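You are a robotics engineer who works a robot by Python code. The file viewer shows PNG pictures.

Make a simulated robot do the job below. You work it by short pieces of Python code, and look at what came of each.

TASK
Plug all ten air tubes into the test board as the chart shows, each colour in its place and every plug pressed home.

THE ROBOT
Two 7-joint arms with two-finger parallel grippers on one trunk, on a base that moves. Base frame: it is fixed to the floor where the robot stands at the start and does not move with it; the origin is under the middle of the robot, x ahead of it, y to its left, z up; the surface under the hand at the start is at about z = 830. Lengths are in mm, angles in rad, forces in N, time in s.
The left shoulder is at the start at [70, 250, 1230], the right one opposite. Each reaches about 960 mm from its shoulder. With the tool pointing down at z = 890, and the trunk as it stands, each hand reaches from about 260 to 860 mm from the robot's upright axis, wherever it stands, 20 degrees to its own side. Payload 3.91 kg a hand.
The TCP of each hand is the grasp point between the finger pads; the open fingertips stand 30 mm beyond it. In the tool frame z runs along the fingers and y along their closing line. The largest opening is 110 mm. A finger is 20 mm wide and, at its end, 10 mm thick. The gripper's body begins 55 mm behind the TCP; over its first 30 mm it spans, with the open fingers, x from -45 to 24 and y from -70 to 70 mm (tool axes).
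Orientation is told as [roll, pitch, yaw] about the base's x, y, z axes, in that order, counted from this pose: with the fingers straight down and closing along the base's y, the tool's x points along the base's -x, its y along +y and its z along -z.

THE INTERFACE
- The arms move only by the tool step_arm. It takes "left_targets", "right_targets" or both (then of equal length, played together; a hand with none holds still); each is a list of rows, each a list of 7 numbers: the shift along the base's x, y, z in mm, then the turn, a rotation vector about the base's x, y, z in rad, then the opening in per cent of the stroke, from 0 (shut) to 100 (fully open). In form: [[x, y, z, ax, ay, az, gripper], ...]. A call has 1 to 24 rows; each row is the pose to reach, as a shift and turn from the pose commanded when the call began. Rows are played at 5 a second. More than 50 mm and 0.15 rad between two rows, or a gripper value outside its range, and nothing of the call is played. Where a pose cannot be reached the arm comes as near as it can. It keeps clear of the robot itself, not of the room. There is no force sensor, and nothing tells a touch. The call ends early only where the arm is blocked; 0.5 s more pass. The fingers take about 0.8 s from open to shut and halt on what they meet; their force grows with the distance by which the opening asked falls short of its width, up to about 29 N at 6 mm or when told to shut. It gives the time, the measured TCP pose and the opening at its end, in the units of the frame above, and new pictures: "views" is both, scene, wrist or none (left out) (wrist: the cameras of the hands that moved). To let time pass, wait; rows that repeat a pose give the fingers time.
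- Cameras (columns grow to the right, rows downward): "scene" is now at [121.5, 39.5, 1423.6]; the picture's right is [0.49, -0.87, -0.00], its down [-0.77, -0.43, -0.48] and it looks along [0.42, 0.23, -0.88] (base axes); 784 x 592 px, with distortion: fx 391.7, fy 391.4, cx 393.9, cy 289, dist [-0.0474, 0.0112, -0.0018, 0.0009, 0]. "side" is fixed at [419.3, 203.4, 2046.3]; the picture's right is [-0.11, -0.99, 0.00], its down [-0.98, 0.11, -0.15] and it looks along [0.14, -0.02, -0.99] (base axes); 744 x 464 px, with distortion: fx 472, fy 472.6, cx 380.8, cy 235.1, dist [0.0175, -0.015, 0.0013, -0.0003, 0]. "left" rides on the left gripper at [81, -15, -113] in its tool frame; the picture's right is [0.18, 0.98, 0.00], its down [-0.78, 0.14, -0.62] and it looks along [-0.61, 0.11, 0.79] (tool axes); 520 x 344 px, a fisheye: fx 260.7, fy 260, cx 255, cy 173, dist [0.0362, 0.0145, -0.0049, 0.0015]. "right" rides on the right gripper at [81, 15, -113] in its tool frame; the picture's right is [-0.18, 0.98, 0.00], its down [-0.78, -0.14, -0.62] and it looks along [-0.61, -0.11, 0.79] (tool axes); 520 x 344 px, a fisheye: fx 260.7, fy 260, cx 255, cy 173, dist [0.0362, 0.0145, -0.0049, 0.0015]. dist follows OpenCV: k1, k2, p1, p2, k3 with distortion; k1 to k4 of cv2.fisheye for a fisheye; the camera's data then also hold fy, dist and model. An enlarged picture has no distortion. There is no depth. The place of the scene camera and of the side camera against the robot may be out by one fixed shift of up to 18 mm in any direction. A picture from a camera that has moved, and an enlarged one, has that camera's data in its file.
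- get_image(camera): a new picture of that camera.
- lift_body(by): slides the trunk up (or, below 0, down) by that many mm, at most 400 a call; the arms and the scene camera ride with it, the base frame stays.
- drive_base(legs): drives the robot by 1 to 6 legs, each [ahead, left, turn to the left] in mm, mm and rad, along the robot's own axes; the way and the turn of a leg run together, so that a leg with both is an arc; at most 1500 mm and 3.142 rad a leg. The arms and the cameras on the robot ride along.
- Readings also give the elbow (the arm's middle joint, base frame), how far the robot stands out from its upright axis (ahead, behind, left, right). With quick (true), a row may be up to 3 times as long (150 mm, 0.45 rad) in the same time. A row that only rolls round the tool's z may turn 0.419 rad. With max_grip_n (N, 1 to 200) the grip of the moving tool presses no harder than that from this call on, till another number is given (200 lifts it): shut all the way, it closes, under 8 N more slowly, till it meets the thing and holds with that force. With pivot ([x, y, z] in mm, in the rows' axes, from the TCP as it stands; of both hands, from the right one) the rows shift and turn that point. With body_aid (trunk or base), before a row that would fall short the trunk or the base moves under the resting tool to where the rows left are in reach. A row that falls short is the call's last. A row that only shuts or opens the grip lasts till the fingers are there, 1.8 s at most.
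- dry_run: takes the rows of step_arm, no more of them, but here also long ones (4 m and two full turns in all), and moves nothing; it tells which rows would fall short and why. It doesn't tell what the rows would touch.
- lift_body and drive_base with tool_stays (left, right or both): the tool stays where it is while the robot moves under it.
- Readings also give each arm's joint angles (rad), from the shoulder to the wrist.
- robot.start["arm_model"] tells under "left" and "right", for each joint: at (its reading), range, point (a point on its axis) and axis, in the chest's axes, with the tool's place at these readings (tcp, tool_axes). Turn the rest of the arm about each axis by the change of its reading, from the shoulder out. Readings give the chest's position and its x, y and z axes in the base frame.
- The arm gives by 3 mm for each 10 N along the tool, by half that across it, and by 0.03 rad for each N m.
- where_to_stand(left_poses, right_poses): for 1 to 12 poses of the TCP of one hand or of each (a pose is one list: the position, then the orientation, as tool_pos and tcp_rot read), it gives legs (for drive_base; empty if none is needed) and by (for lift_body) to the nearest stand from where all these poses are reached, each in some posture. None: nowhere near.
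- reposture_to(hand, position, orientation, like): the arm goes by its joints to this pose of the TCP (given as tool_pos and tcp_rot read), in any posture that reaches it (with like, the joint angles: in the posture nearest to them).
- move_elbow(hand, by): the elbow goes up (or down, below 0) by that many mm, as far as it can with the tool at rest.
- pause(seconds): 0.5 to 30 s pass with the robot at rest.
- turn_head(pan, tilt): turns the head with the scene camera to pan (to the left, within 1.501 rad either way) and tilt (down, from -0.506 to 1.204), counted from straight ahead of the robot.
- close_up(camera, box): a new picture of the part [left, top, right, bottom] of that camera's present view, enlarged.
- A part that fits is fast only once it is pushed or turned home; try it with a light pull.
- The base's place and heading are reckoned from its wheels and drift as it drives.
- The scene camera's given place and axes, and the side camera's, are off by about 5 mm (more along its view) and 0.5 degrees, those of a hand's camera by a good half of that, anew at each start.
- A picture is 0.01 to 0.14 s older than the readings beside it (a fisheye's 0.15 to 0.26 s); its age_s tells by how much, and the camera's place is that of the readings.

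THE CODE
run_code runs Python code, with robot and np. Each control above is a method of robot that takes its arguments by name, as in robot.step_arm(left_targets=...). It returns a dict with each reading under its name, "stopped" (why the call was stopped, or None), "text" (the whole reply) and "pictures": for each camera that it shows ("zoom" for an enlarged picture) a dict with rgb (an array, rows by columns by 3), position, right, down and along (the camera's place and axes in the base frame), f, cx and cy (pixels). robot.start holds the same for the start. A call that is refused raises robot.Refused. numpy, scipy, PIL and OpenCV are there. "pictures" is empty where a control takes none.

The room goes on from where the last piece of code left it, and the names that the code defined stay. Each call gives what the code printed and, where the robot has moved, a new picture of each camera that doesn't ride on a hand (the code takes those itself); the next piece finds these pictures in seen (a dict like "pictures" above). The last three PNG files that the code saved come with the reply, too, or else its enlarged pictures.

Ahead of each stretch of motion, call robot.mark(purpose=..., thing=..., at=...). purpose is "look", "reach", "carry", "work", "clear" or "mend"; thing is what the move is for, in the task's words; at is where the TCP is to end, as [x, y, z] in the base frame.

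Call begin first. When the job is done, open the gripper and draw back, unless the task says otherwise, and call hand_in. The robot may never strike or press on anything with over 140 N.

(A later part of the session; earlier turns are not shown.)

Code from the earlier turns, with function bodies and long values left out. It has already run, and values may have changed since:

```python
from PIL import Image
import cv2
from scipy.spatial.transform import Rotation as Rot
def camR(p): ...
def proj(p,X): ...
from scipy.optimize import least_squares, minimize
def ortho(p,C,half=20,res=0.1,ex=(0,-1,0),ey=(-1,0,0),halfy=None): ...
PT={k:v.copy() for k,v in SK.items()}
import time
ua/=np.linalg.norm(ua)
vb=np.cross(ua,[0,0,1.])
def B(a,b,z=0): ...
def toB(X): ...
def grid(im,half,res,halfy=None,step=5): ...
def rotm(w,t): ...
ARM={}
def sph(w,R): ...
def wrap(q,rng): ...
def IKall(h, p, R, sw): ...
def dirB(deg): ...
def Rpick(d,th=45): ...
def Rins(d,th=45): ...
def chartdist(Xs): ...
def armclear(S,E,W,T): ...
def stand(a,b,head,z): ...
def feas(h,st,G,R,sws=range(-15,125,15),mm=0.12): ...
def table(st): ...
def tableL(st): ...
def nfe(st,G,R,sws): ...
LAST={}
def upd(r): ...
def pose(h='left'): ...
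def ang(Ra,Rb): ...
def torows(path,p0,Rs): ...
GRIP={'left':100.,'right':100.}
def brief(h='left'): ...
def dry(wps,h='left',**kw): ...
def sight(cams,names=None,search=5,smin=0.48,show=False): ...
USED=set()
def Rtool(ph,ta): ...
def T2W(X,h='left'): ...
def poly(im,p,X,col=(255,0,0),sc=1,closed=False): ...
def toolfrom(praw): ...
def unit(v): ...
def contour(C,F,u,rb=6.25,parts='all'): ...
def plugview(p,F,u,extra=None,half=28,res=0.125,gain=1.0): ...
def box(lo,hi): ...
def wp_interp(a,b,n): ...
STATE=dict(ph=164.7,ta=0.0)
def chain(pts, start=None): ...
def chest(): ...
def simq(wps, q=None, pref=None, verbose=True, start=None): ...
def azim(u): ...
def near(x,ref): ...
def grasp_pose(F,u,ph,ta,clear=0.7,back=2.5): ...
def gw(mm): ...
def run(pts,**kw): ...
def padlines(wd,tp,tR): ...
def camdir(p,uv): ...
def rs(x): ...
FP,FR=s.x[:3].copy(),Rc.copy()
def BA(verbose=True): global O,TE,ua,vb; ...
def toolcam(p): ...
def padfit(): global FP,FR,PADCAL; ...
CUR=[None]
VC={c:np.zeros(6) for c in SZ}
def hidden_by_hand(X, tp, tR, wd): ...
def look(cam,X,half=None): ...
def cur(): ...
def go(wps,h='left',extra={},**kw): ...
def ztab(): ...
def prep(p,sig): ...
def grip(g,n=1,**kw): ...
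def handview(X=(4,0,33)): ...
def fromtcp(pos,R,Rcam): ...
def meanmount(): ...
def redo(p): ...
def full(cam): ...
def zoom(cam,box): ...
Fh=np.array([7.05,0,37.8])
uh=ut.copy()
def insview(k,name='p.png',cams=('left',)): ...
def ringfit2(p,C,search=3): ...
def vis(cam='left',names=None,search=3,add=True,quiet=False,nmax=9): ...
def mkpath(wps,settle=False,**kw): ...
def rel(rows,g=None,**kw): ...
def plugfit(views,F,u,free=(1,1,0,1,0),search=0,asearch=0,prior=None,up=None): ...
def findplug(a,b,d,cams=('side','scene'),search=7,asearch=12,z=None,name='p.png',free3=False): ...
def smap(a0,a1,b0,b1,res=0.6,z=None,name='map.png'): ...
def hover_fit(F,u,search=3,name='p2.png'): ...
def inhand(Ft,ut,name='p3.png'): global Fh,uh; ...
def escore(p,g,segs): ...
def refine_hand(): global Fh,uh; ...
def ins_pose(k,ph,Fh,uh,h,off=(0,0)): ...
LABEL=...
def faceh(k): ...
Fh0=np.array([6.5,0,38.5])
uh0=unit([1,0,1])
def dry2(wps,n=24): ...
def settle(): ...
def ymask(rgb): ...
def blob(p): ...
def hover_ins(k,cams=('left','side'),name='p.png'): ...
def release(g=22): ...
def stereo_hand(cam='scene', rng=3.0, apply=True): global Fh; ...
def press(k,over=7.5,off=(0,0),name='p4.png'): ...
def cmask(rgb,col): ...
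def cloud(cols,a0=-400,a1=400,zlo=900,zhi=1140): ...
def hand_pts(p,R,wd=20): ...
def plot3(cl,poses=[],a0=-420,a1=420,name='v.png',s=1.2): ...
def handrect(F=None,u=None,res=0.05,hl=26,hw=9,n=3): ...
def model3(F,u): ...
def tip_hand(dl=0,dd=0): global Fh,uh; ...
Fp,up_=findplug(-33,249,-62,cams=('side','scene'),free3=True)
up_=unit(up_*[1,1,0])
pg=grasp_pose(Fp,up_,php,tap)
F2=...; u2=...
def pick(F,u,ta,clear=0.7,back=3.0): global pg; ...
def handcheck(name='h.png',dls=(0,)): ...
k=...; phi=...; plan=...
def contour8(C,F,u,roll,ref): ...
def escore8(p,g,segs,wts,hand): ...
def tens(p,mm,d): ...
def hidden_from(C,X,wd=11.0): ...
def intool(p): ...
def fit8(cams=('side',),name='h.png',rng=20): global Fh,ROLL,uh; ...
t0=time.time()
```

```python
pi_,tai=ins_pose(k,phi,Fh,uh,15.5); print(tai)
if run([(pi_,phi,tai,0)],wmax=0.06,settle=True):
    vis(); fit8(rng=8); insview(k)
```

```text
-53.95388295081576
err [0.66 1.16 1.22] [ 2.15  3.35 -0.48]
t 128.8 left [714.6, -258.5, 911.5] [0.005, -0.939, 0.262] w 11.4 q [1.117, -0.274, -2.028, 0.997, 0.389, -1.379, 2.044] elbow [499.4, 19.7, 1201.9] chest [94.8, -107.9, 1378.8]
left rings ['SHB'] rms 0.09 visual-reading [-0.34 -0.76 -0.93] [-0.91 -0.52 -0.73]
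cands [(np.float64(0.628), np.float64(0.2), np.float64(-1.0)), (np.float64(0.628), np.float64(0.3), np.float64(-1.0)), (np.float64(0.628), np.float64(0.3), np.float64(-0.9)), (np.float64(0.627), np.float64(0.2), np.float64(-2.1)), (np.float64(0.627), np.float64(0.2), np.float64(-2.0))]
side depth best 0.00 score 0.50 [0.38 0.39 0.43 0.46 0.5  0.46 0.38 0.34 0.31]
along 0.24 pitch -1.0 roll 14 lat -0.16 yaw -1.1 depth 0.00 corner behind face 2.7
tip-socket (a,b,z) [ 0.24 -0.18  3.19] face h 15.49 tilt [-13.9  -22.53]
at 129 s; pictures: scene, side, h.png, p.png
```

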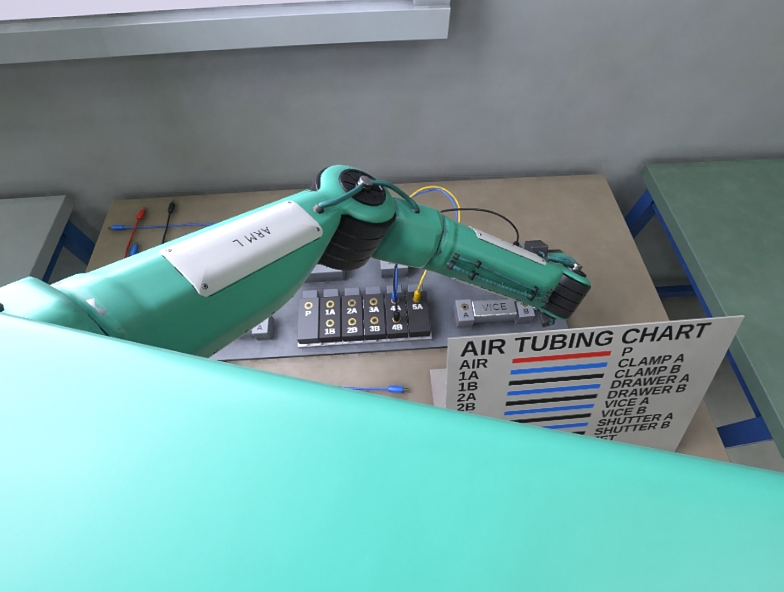

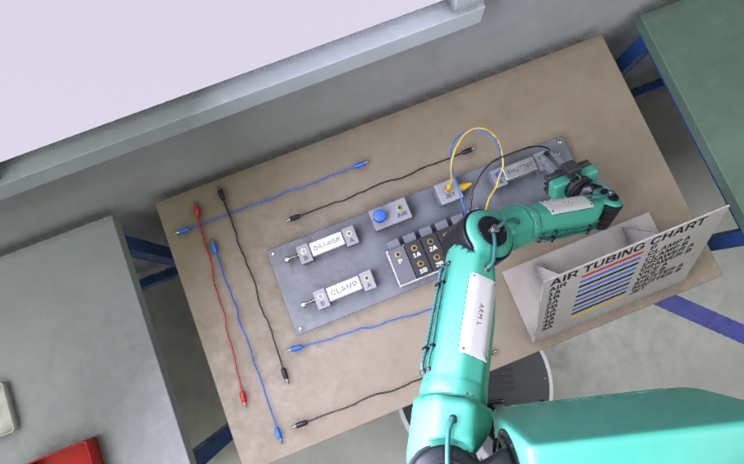

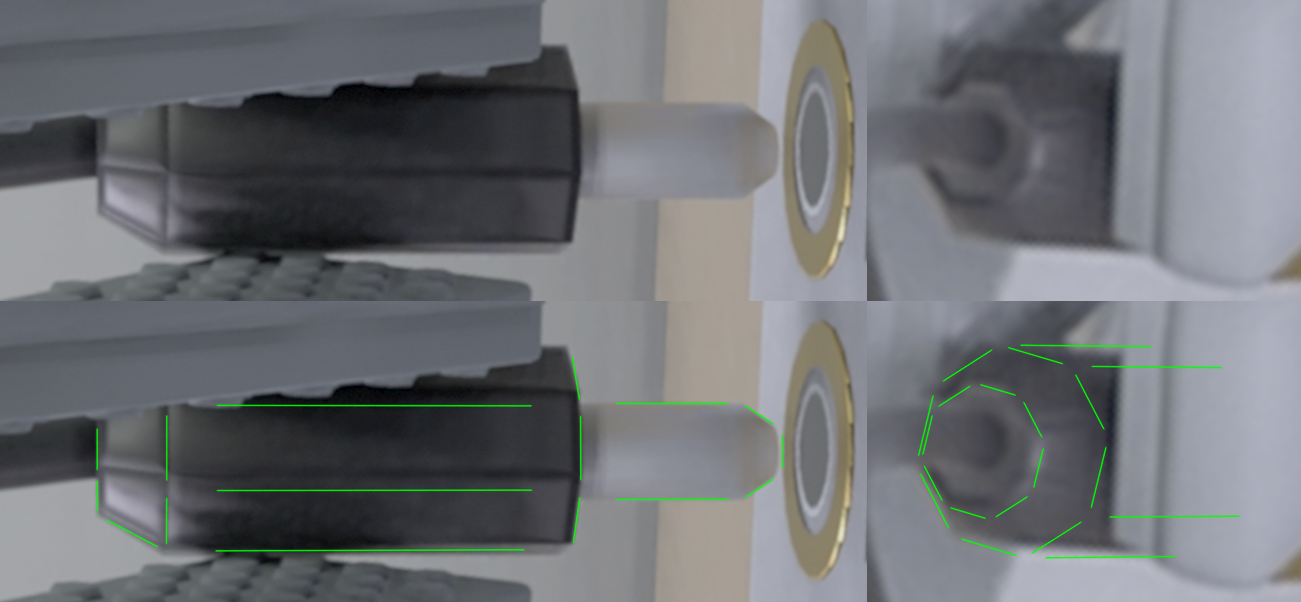

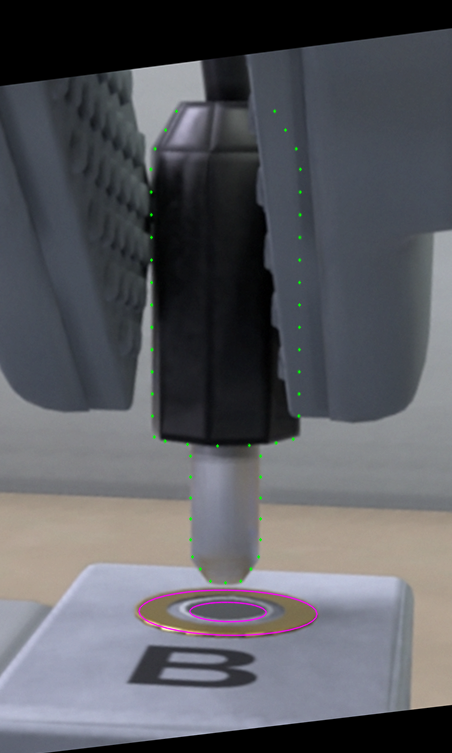

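```python
print(press('SHB',over=8))
```

```text
t 130.5 left [715.3, -259.5, 894.2] [-0.002, -0.96, 0.269] w 11.7 q [1.075, -0.295, -2.042, 0.929, 0.353, -1.351, 2.053] elbow [492.1, 14.2, 1192.7] chest [92.4, -106.2, 1379.3]
face height by reading -1.81
t 131.1 left [714.5, -261.0, 895.0] [0.005, -0.935, 0.262] w 11.7 q [1.084, -0.284, -2.028, 0.949, 0.368, -1.354, 2.04] elbow [493.2, 14.9, 1191.7] chest [95.8, -108.2, 1379.0]
rise under pull 0.80
left rings ['VIB'] rms 0.08 visual-reading [-1.17  0.37 -0.75] [-1.03 -0.21  0.44]
tip-socket (a,b,z) [ -0.8   -1.61 -13.24] face h -0.95 tilt [-18.04 -23.71]
True
at 131 s; pictures: scene, side, p4.png
```

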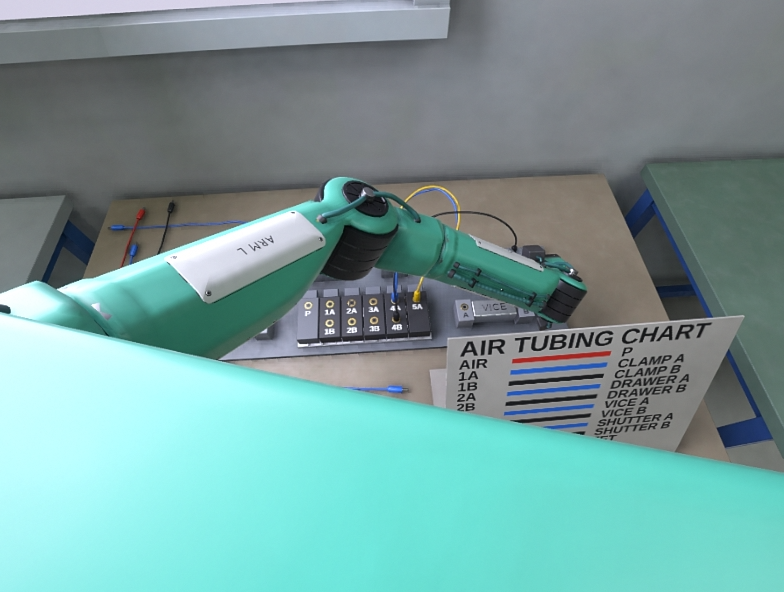

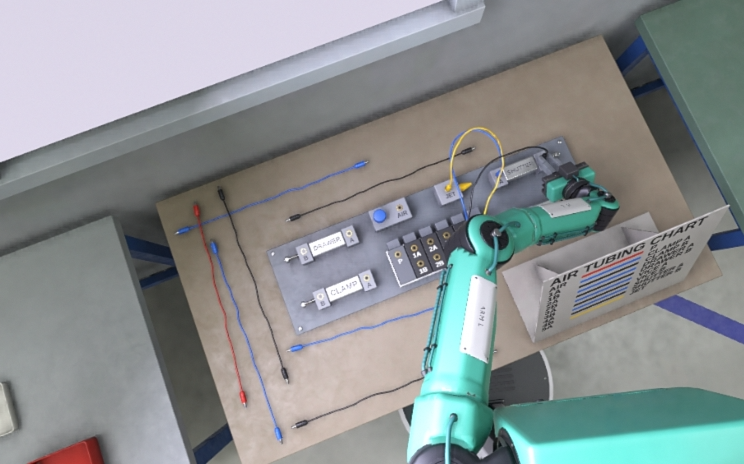

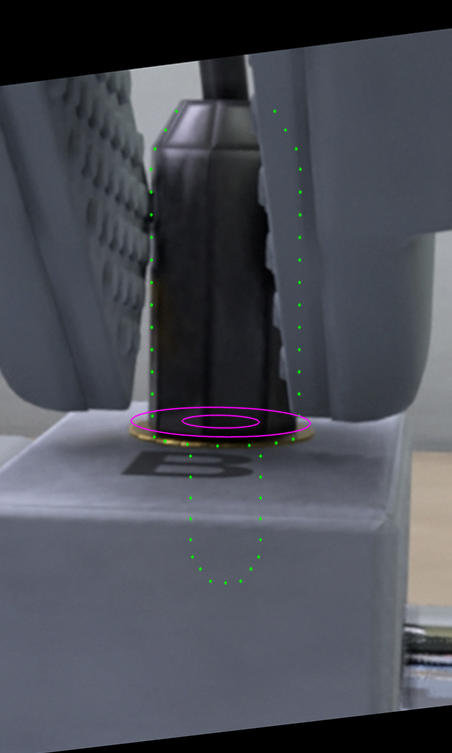

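```python
def wristclear(wps,start=None):
    p0,Rs=cur() if start is None else start; path=mkpath([(p0,Rs,0)]+wps,vmax=15,wmax=0.05,ease=(1,1)); best=(1e9,)
    for p,R,g in path:
        pts=np.array([[0,0,-190],[0,0,-130],[84,-19,-125],[0,57,-85],[0,-57,-85],[0,0,30]])@R.T+p; d=chartdist(pts)-np.array([62,45,24,32,32,20])
        if d.min()<best[0]: best=(d.min(),int(d.argmin()),toB(p))
    print('chart clearance %.0f'%best[0],best[1:])
Fp,up_=findplug(493,-295,90,cams=('side',))
php=near(azim(up_),90); tap=45; pg=grasp_pose(Fp,up_,php,tap)
tp,tR=pose()
plan=[(tp-18*vb+[0,0,22],180,-50,gw(22)),(tp-25*vb+[0,0,90],180,-35,gw(22)),(B(-250,30,1100),170,-20,gw(24)),(B(60,0,1080),145,-5,gw(24)),(B(370,-90,970),115,20,gw(24)),(pg+[0,0,65]+15*vb,php,tap-4,gw(24)),(pg+[0,0,22],php,tap,gw(24))]
w=chain(plan); q,_,_=simq(w); print(dry2(w)); wristclear(w)
pi_,tai=ins_pose('3B',160,Fh0,uh0,17)
plan2=[(pg,php,tap,0),(pg+[0,0,55]+15*vb,php,42,0),(B(440,-60,950),85,35,0),(B(200,-20,1010),120,-5,0),(pi_+[0,0,45]+30*dirB(130),158,tai+3,0),(pi_,160,tai,0)]
w2=chain(plan2,plan[-1]); simq(w2,q,start=w[-1][:2]); t_=dry2(w+w2); print(t_)
```

```text
plug [ 494.05 -293.7   826.55] above table 6.0 dir 86.7 pitch 0.0 score 0.72
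sim q [ 0.59  1.32 -2.16  2.16  0.25 -1.55  0.24] margins [1.66 0.14 0.39 0.2  1.63 0.43 0.99] worst 0.0 elbow [ 560.08 -205.5  1278.69]
every row is in reach
chart clearance 28 (0, array([-326.87,   47.99,  931.17]))
sim q [ 0.58  0.69 -1.59  2.12 -0.22 -1.37  1.56] margins [1.71 1.06 0.42 0.17 1.73 0.47 1.44] worst 0.0 elbow [ 391.21 -128.05 1112.68]
every row is in reach
at 131 s; pictures: scene, side, p.png
```

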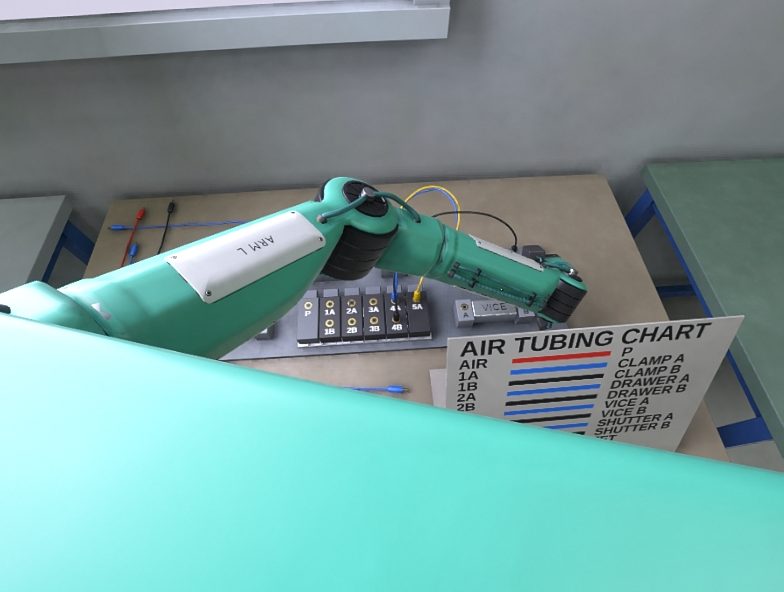

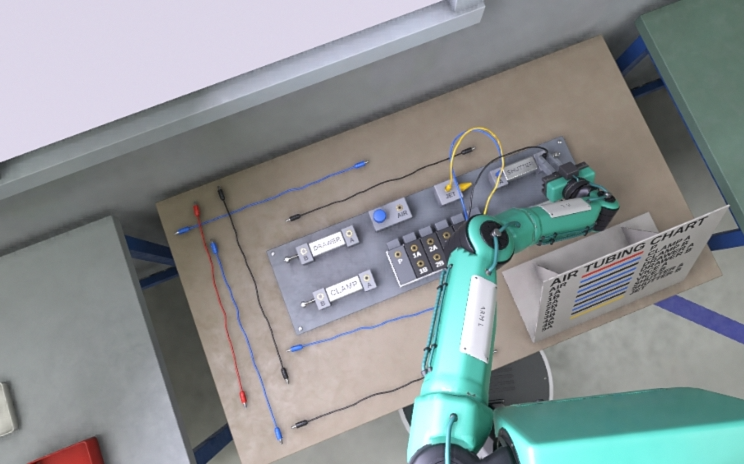

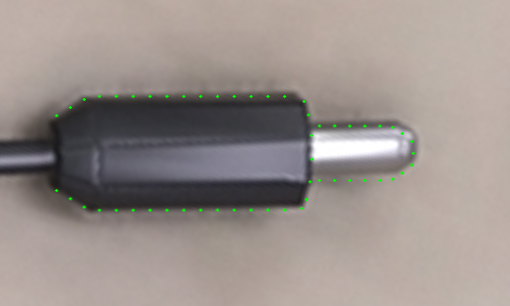

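```python
ims=[];PV=[]
for C_ in (B(-124,-177,1085),B(-543,-177,1085)):
    for cam in ('side','scene'):
        p=look(cam,C_); PV.append(p); ims.append(grid(ortho(p,C_,40,0.2,-ua,-vb),40,0.2))
Image.fromarray(np.hstack(ims)).save('c.png')
```

```text
at 131 s; pictures: c.png
```

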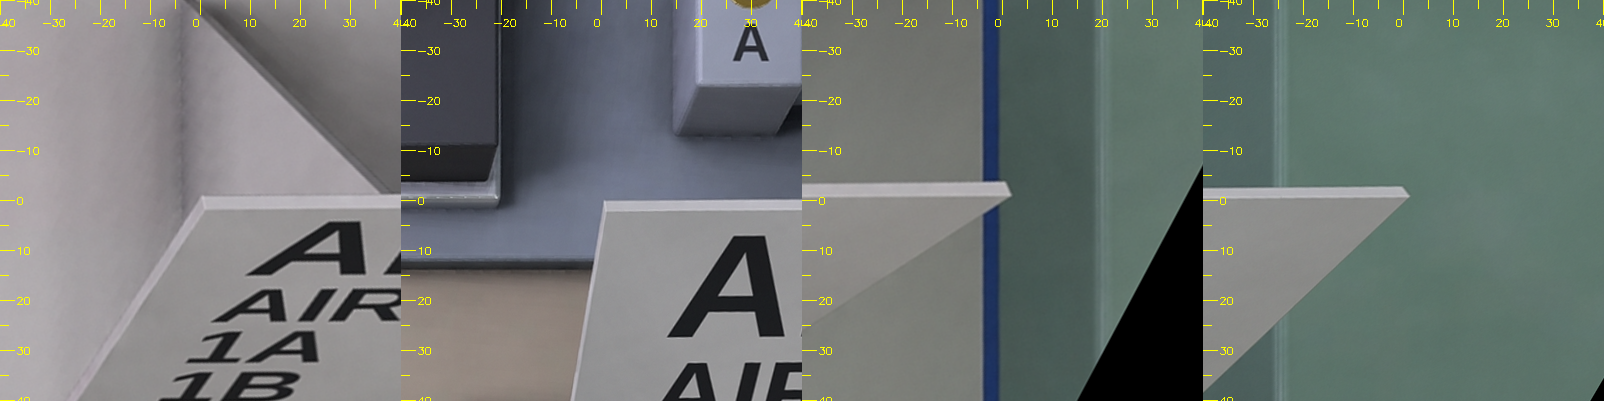

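```python
release(22)
robot.mark(purpose='reach',thing='left plug of the front black tube',at=list(map(float,pg)))
if run(plan,settle=True): F2,u2,s=hover_fit(Fp,up_,search=4)
```

```text
t 132.0 left [715.8, -260.3, 899.0] [0.005, -0.938, 0.262] w 21.4 q [1.086, -0.284, -2.028, 0.955, 0.367, -1.358, 2.04] elbow [493.4, 16.7, 1196.8] chest [94.9, -107.7, 1378.6]
err [-1.79  1.   -0.84] [ 2.31 -3.12  2.15]
t 139.1 left [154.5, 406.7, 870.7] [0.005, 0.787, -1.356] w 23.2 q [0.579, 1.311, -2.164, 2.169, 0.248, -1.573, 0.26] elbow [216.9, 528.9, 1272.9] chest [92.8, -104.3, 1378.4]
left rings [] rms 0.00 visual-reading [ 0.2  -0.08  0.39] [ 0.05 -0.66  0.95]
hand cam plug [ 494.39 -294.35  826.55] dir 88.6 score 0.68 moved [-0.72  0.16  0.  ]
at 139 s; pictures: scene, side, p2.png
```

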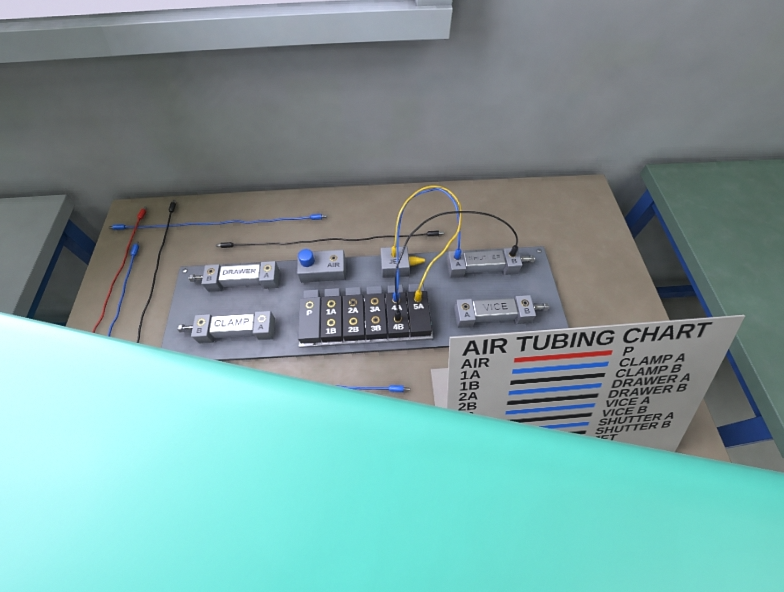

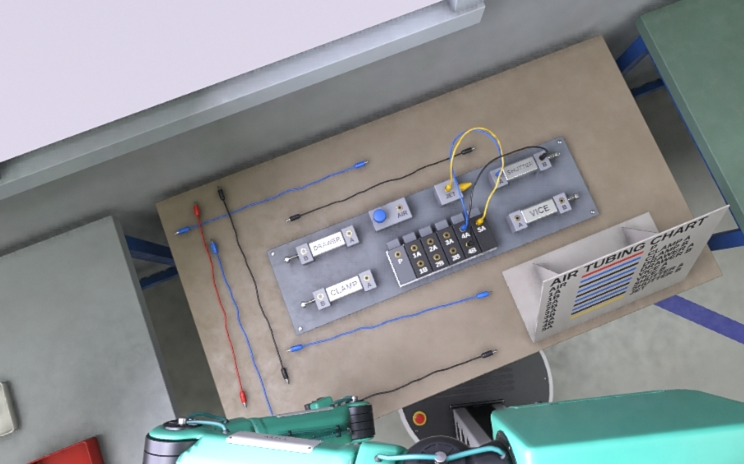

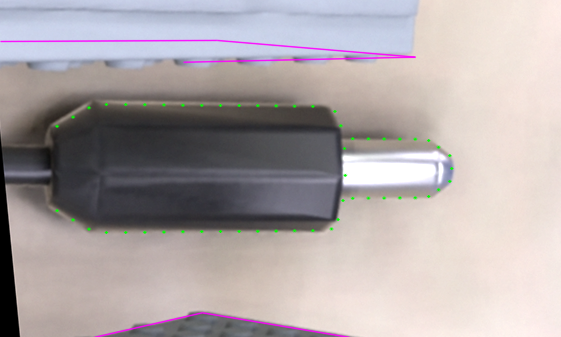

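```python
def hover_ins(k,cams=('side',),rng=16):
    vis()
    if 'scene' in cams: vis('scene',add=False,quiet=True)
    x=fit8(cams,rng=rng); insview(k); return x
if pick(F2,u2,45):
    k='3B'; phi=102; php=STATE['ph']
    pi_,tai=ins_pose(k,phi,Fh,uh,17)
    plan=[(pg+[0,0,55]+15*vb,php,42,0),(B(440,-50,945),75,38,0),(B(190,-30,1000),85,-10,0),(pi_+[0,0,40]+30*dirB(phi),phi,tai+3,0),(pi_,phi,tai,0)]
    w=chain(plan); simq(w); t_=dry2(w); print(t_)
    if t_.startswith('every'):
        robot.mark(purpose='carry',thing='black tube, first plug to 3B',at=list(map(float,pi_)))
        if run(plan,vmax=33):
            settle(); hover_ins(k,('side','scene')); smap(-400,500,-370,120,0.8)
```

```text
err [-1.18 -1.31  0.36] [-3.13 -1.5  -0.32]
t 140.5 left [155.5, 404.3, 849.9] [0.001, 0.782, -1.328] w 23.2 q [0.564, 1.267, -2.143, 2.11, 0.291, -1.539, 0.281] elbow [225.9, 523.9, 1256.9] chest [93.1, -104.2, 1378.4]
t 141.7 left [156.0, 404.3, 849.8] [-0.001, 0.787, -1.325] w 10.9 q [0.564, 1.265, -2.143, 2.108, 0.291, -1.539, 0.279] elbow [225.9, 523.9, 1256.9] chest [93.1, -104.5, 1378.5]
in hand [ 5.73  0.   38.25] shift -1.25 score 0.49 corner behind face 2.8
sim q [ 0.68  0.95 -1.52  2.01  0.62 -0.44  0.22] margins [1.74 1.08 0.43 0.25 1.66 0.47 2.49] worst 0.0 elbow [ 470.4  -126.16 1188.27]
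every row is in reach
err [1.73 0.23 0.74] [-0.18 -0.09  3.84]
t 148.2 left [519.8, 24.9, 913.4] [0.0, -0.784, -1.091] w 11.6 q [0.653, 0.949, -1.48, 2.025, 0.618, -0.461, 0.211] elbow [312.4, 458.8, 1184.2] chest [94.1, -104.2, 1378.6]
 drop VIB
left rings ['1B', '1A', '2B', '2A', '3B', '3A', 'AIR'] rms 0.17 visual-reading [-0.88  0.52 -0.84] [-0.39  0.4   0.38]
cands [(np.float64(0.569), np.float64(0.2), np.float64(-4.9)), (np.float64(0.568), np.float64(0.2), np.float64(-8.9)), (np.float64(0.567), np.float64(0.2), np.float64(-8.9)), (np.float64(0.544), np.float64(0.2), np.float64(-1.5)), (np.float64(0.533), np.float64(0.2), np.float64(-4.7))]
side depth best -0.25 score 0.51 [0.48 0.47 0.48 0.5  0.51 0.51 0.48 0.45 0.42]
scene depth best 0.75 score 0.51 [0.4  0.38 0.39 0.43 0.47 0.51 0.49 0.47 0.48]
along 0.18 pitch -4.9 roll 15 lat -0.13 yaw 0.6 depth 0.50 corner behind face 2.4
tip-socket (a,b,z) [2.53 0.94 4.31] face h 16.57 tilt [-28.64  80.12]
at 149 s; pictures: scene, side, h.png, p.png, map.png
```

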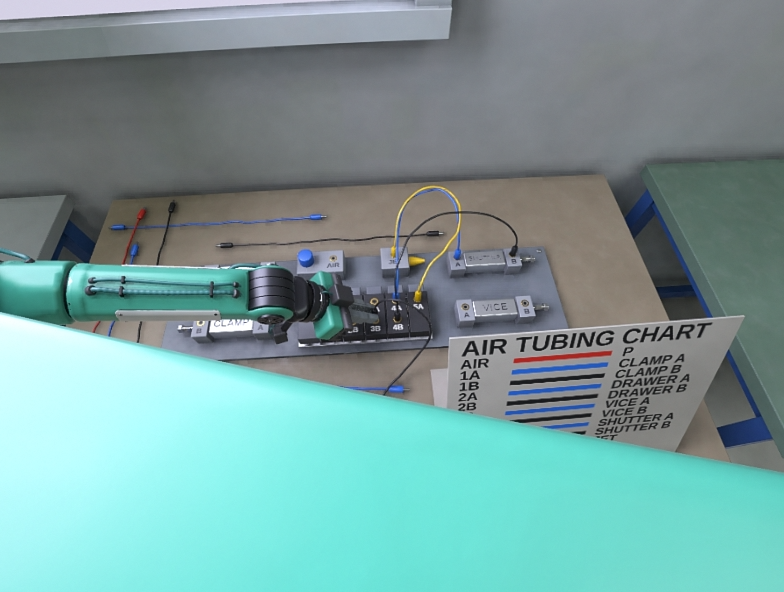

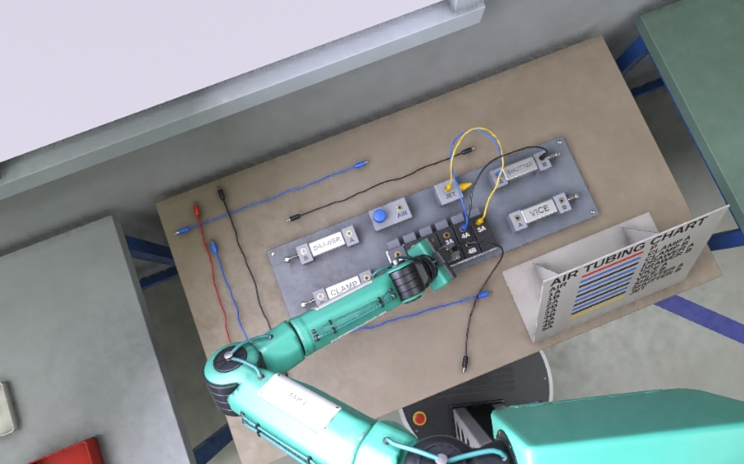

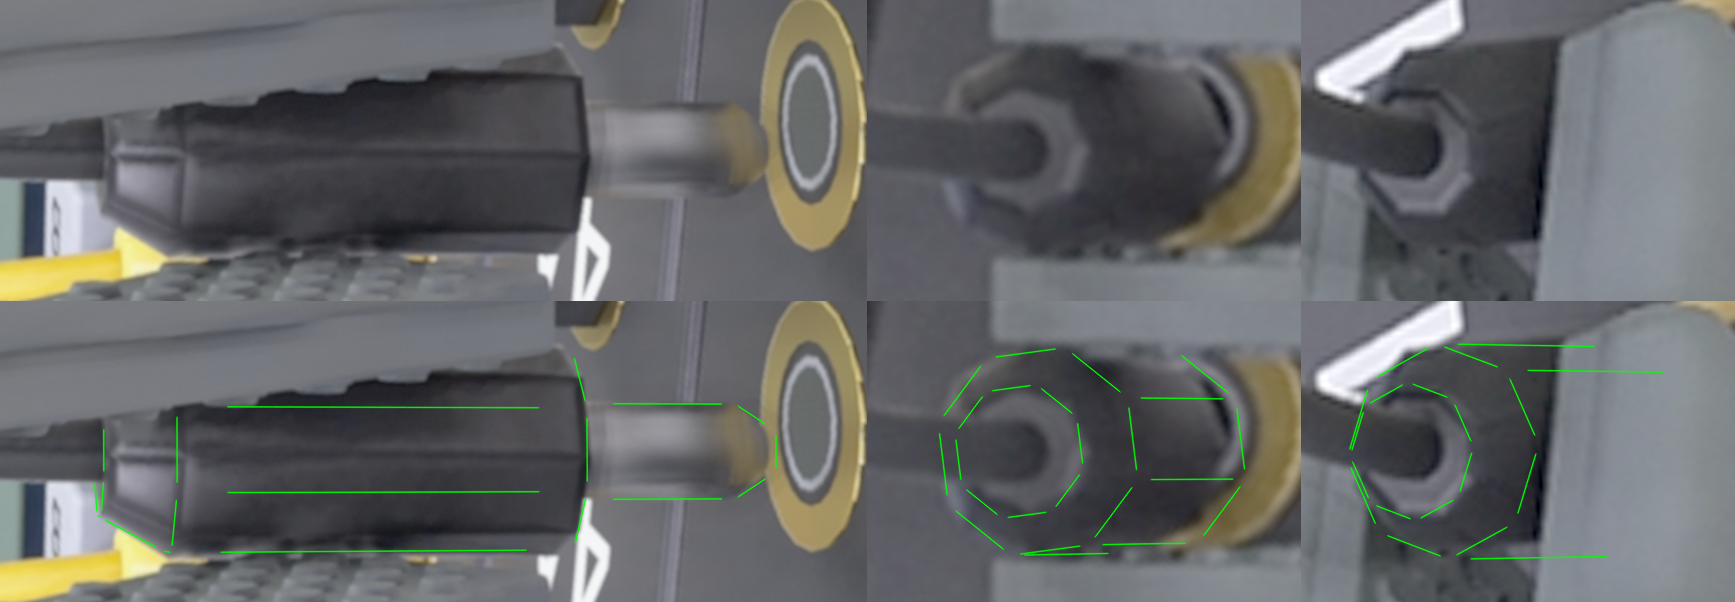

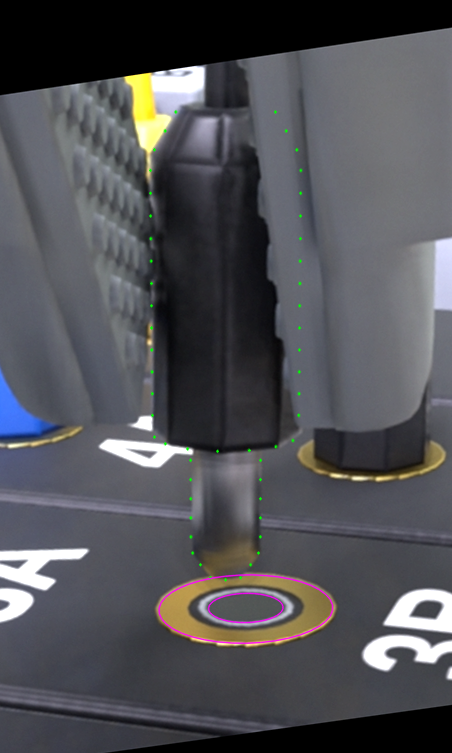

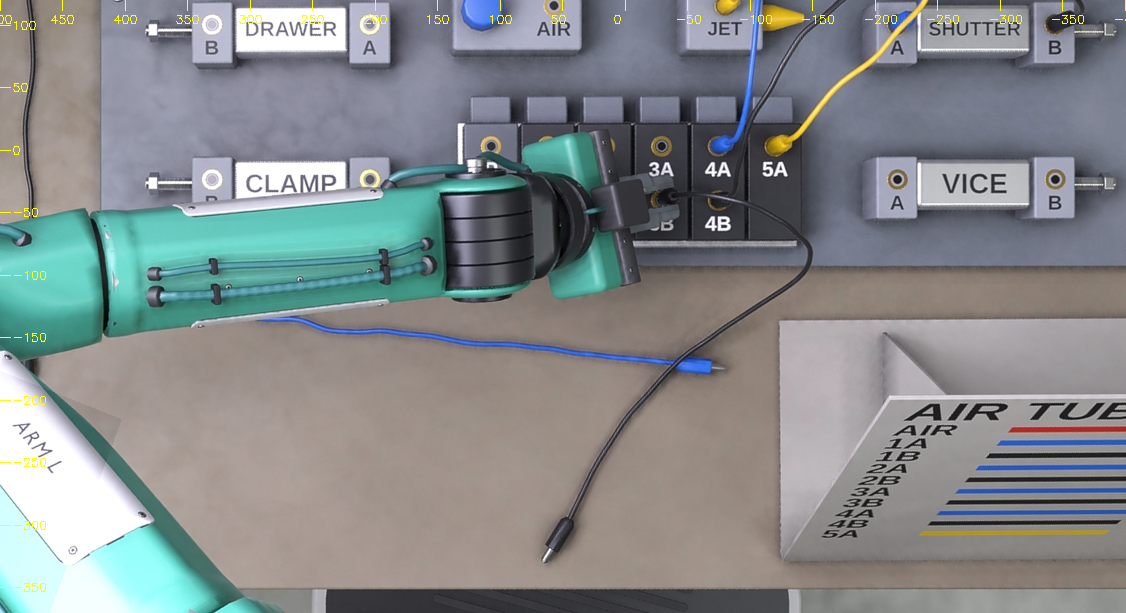

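```python
def press(k,over=7.5,off=(0,0),name='p4.png'):
    tp,tR=cur(); ta=-np.degrees(np.arctan2(uh[0],uh[2])); R=Rtool(STATE['ph'],ta); rv=Rot.from_matrix(R@tR.T).as_rotvec()
    if np.linalg.norm(rv)<0.03: R=tR; rv=np.zeros(3)
    else: STATE['ta']=ta
    tip=Fh+11*uh; h=float((tp+tR@tip-PT[k])[2])+11; d=PT[k]+off[0]*ua+off[1]*vb-R@tip-tp   # shift that puts the tip point at the ring
    lat=np.linalg.norm((PT[k]-tp-tR@tip)[:2]); z0=pose()[0][2]
    robot.mark(purpose='work',thing='press the plug home in '+LABEL.get(k,k),at=list(map(float,tp+d-[0,0,11])))
    hs=([max(h-1,min(h,15)),14.0,12.5] if lat>1.3 or rv.any() else [min(h-1.0,14)])+[10,6,1.5,-3,-over+1.5,-over]
    r=upd(robot.step_arm(left_targets=[[*map(float,d+[0,0,x-11]),*map(float,rv),0.] for x in hs])); CUR[0]=None; VC['left']=np.zeros(6); brief(); USED.add(k)
    hn=pose()[0][2]-z0-(d[2]-11); print('face height by reading %.2f'%hn)
    if hn>1.5: vis(add=False); insview(k,name); return False
    robot.mark(purpose='work',thing='light pull on the plug in '+LABEL.get(k,k),at=list(map(float,pose()[0])))
    z1=pose()[0][2]; rel([[0,0,over*0.6],[0,0,over+1.5],[0,0,over+2.5]]); print('rise under pull %.2f'%(pose()[0][2]-z1))
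    vis(add=False); insview(k,name); return pose()[0][2]-z1<1.4 and faceh(k)<0.9
tip_hand(1.2,0); insview(k)
print(press('3B'))
```

```text
tip-socket (a,b,z) [1.95 1.07 4.27] face h 16.54 tilt [-19.03  61.58]
t 150.7 left [517.2, 27.0, 894.4] [0.009, -0.869, -1.102] w 11.6 q [0.586, 0.942, -1.464, 1.96, 0.569, -0.316, 0.197] elbow [301.3, 457.2, 1170.6] chest [91.5, -104.7, 1378.8]
face height by reading -0.87
t 151.4 left [517.5, 26.5, 894.9] [0.003, -0.848, -1.096] w 11.6 q [0.592, 0.944, -1.464, 1.972, 0.572, -0.346, 0.201] elbow [304.2, 460.2, 1168.8] chest [95.2, -104.3, 1379.4]
rise under pull 0.50
left rings ['1B', '1A', '2B', '2A', '3A', 'AIR'] rms 0.84 visual-reading [-0.07 -0.37 -1.02] [-5.66 -2.66 -0.24]
tip-socket (a,b,z) [ -0.     0.45 -12.69] face h -0.39 tilt [14.58  0.1 ]
True
at 151 s; pictures: scene, side, p.png, p4.png
```

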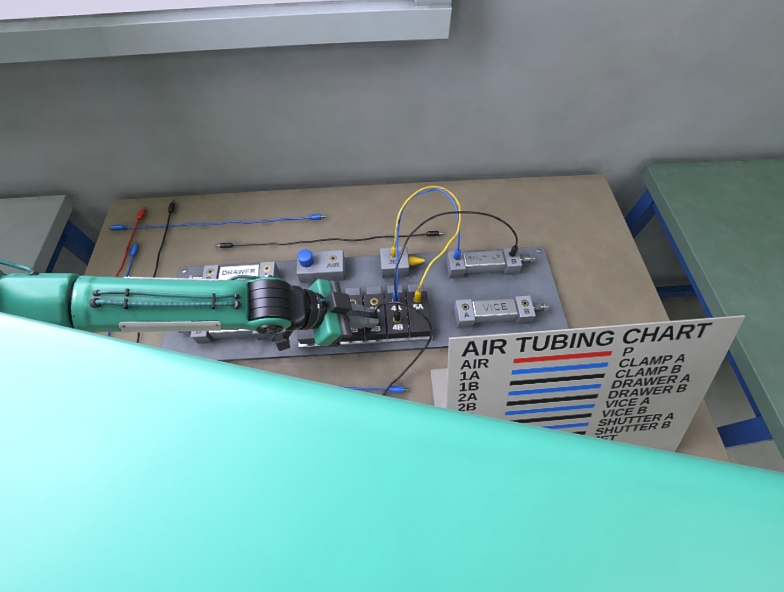

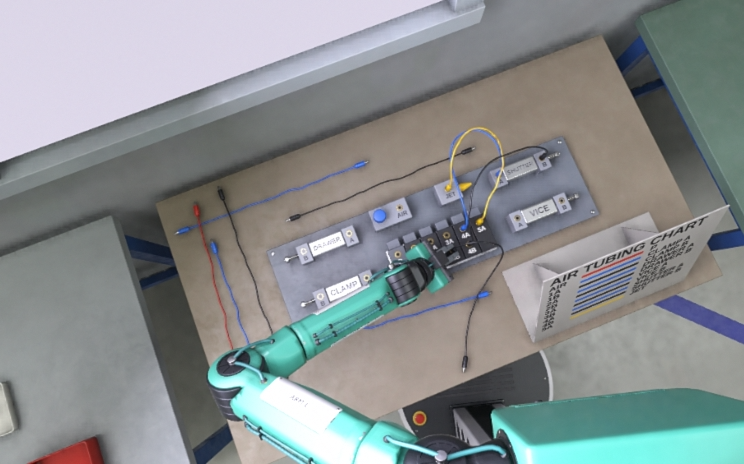

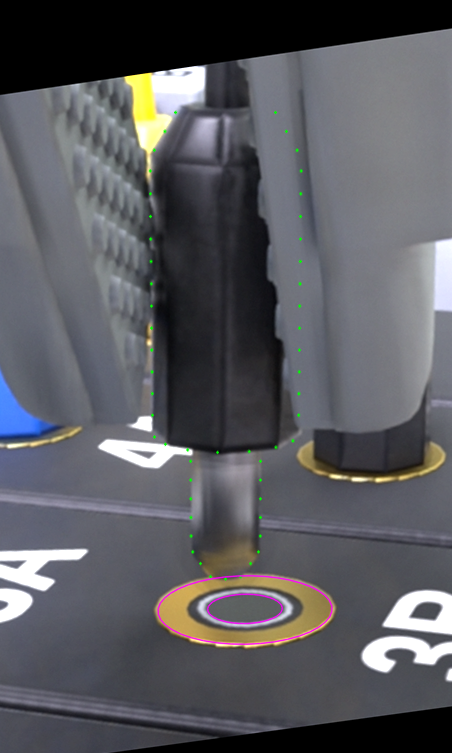

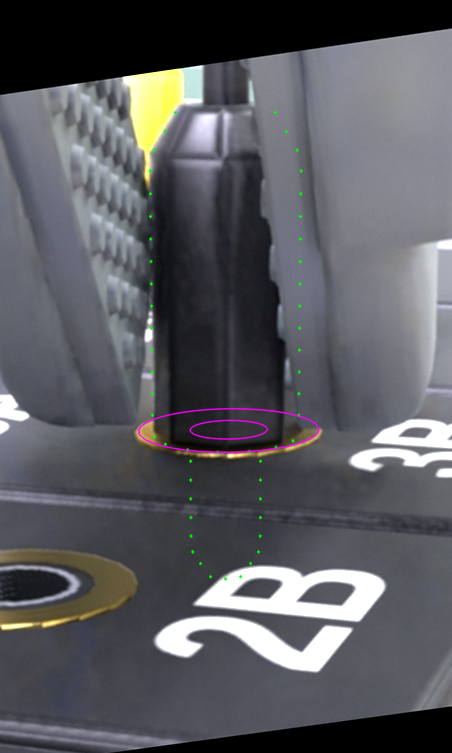

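```python
print(STATE, GRIP, pose())
smap(-660,660,-380,380,1.2)
```

```text
{'ph': 102, 'ta': np.float64(-48.566425460241994)} {'left': 0.0, 'right': 100.0} (array([517.5,  26.5, 894.9]), array([[-0.3 ,  0.89,  0.35],
       [ 0.59,  0.46, -0.67],
       [-0.75,  0.  , -0.66]]))
at 151 s; pictures: map.png
```

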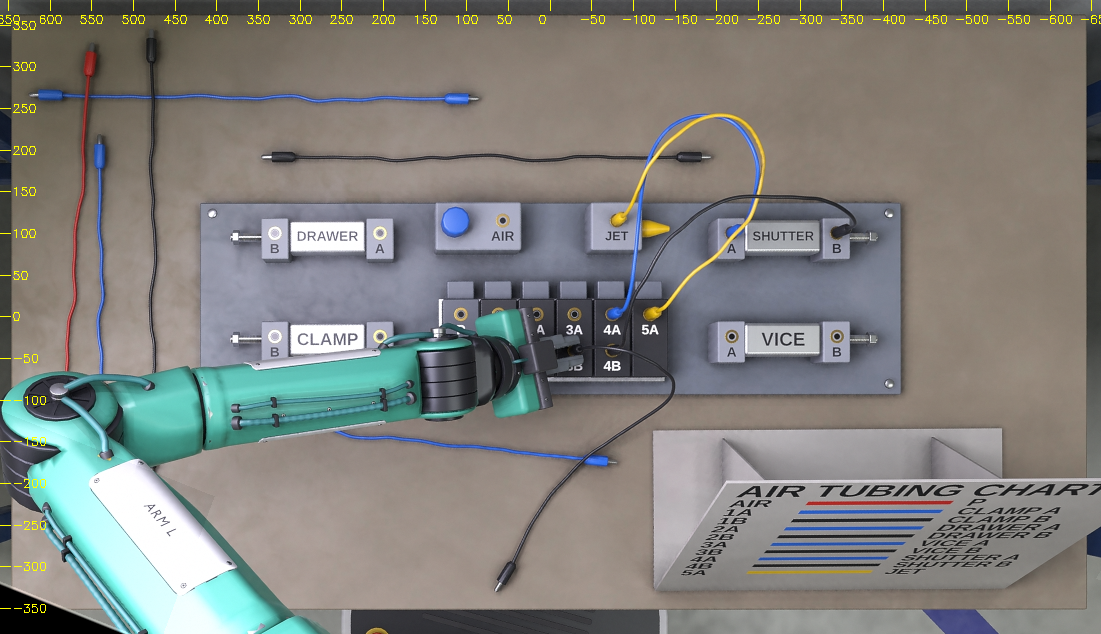

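```python
F,u=findplug(60,-320,155,cams=('side',))
print(Fh0,uh0, LAST['left_joint angles'], ARM['left']['rng'])
```

```text
plug [  59.42 -318.56  826.55] above table 6.0 dir 148.6 pitch 0.0 score 0.65
[ 6.5  0.  38.5] [0.71 0.   0.71] [0.592, 0.944, -1.464, 1.972, 0.572, -0.346, 0.201] [[-1.15  2.97]
 [-0.4   2.57]
 [-2.57  2.57]
 [ 0.03  2.51]
 [-2.86  2.86]
 [-2.01  2.01]
 [-3.    3.  ]]
at 151 s; pictures: p.png
```

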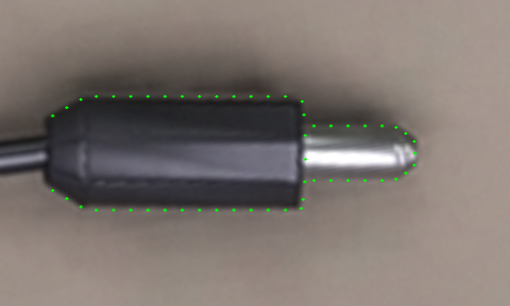

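```python
F[2]=ztab()+6; php=near(azim(u),140); tap=45
pg=grasp_pose(F,u,php,tap); print(toB(pg),php)
tp,tR=cur(); r0=(tp-38*tR[:,2]+[0,0,6],STATE['ph'],STATE['ta'],gw(22))
tail=[(B(50,-130,975),115,-15,gw(24)),(B(48,-270,950),140,32,gw(24)),(pg+[0,0,65],php,tap,gw(24)),(pg+[0,0,22],php,tap,gw(24))]
w=chain([r0]+tail); q1,_,_=simq(w); wristclear(w); print(dry2(w))
hv,tah=ins_pose('VIB',102,Fh0,uh0,17); print(toB(hv),tah)
st=(pg,php,tap,0)
pl2=[(pg+[0,0,45],php,tap-3,0),(B(25,-235,1010),146,10,0),(B(-70,-100,1085),130,-30,0),(B(-240,-42,1050),108,-45,0),(hv+[0,0,45],102,tah,0),(hv,102,tah,0)]
w2=chain(pl2,start=st); simq(w2,q=q1,start=(pg,Rtool(php,tap))); wristclear(w2,start=(pg,Rtool(php,tap)))
cl=cloud('ybk'); plot3(cl,[(p[0],Rtool(p[1],p[2])) for p in pl2[2:]])
```

```text
[  43.36 -292.3   849.54] 148.55179609511578
sim q [ 0.75  0.5  -1.79  1.91  1.41 -1.55  1.23] margins [1.75 0.9  0.78 0.14 1.41 0.25 1.7 ] worst 0.0 elbow [ 313.7   -79.69 1114.33]
chart clearance 37 (0, array([  44.27, -287.94,  921.47]))
every row is in reach
[-304.01  -30.64  915.31] -45.0
sim q [ 1.07  0.18 -1.84  1.51  0.51 -0.54  0.78] margins [1.74 0.58 0.72 0.08 1.47 0.4  1.47] worst 0.0 elbow [ 168.39  -11.81 1186.86]
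chart clearance 25 (4, array([-176.42,  -63.69, 1063.09]))
at 151 s; pictures: scene, side, v.png
```

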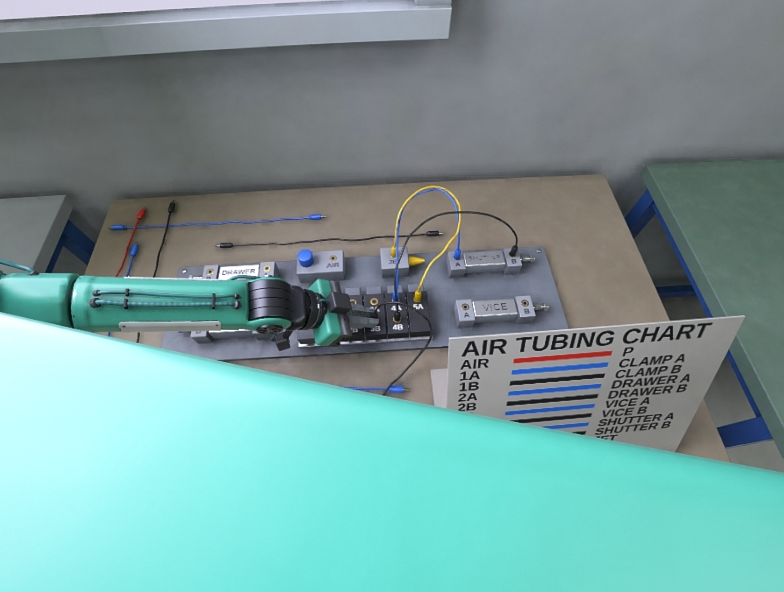

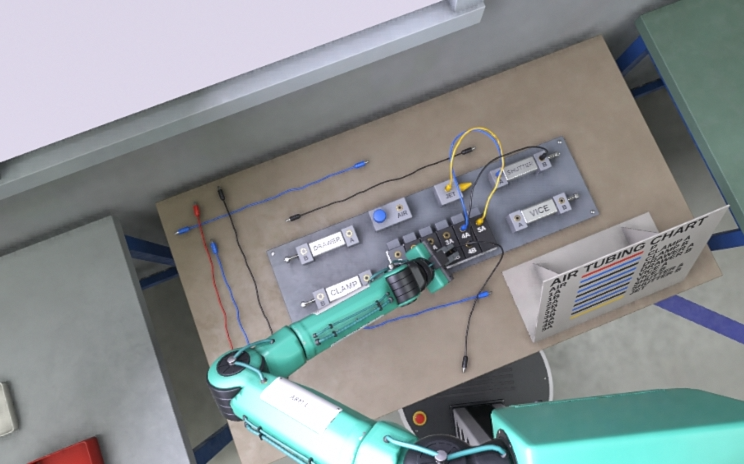

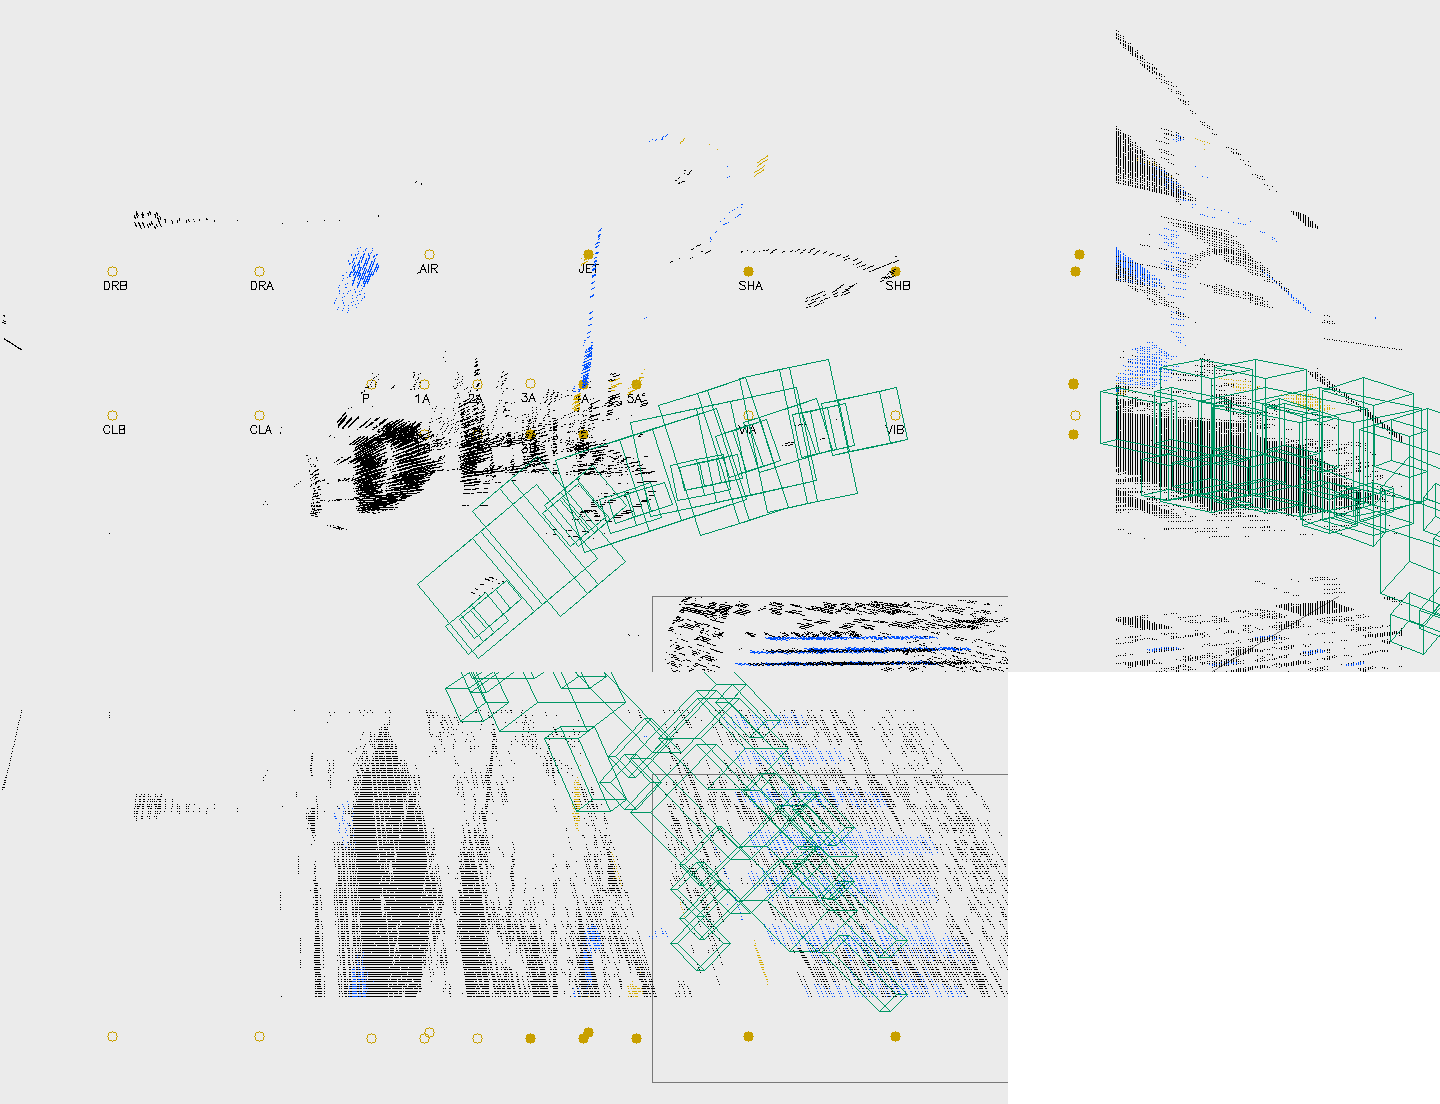

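```python
r0=release(22)
robot.mark(purpose='reach',thing='free plug of the black tube from 3B',at=list(map(float,pg)))
ok=run([r0]+tail,settle=True); print(ok)
F2,u2,s=hover_fit(F,u,search=4)
smap(-420,250,-370,150,0.8)
```

```text
t 152.2 left [517.2, 25.1, 897.3] [0.0, -0.853, -1.091] w 21.7 q [0.595, 0.946, -1.466, 1.974, 0.579, -0.34, 0.201] elbow [301.3, 459.0, 1175.1] chest [94.2, -105.0, 1378.7]
err [-0.34 -0.11 -0.14] [-2.36  4.46 -8.1 ]
t 156.3 left [269.6, 1.3, 871.4] [-0.005, 0.789, -0.294] w 23.0 q [0.595, 0.513, -1.609, 1.909, 1.319, -1.698, 1.196] elbow [359.9, 324.3, 1081.8] chest [93.0, -105.9, 1379.7]
True
left rings [] rms 0.00 visual-reading [0.11 0.22 0.41] [1.14 0.21 0.67]
hand cam plug [  58.12 -318.6   826.55] dir 148.6 score 0.63 moved [ 0.31 -1.27  0.  ]
at 156 s; pictures: scene, side, p2.png, map.png
```

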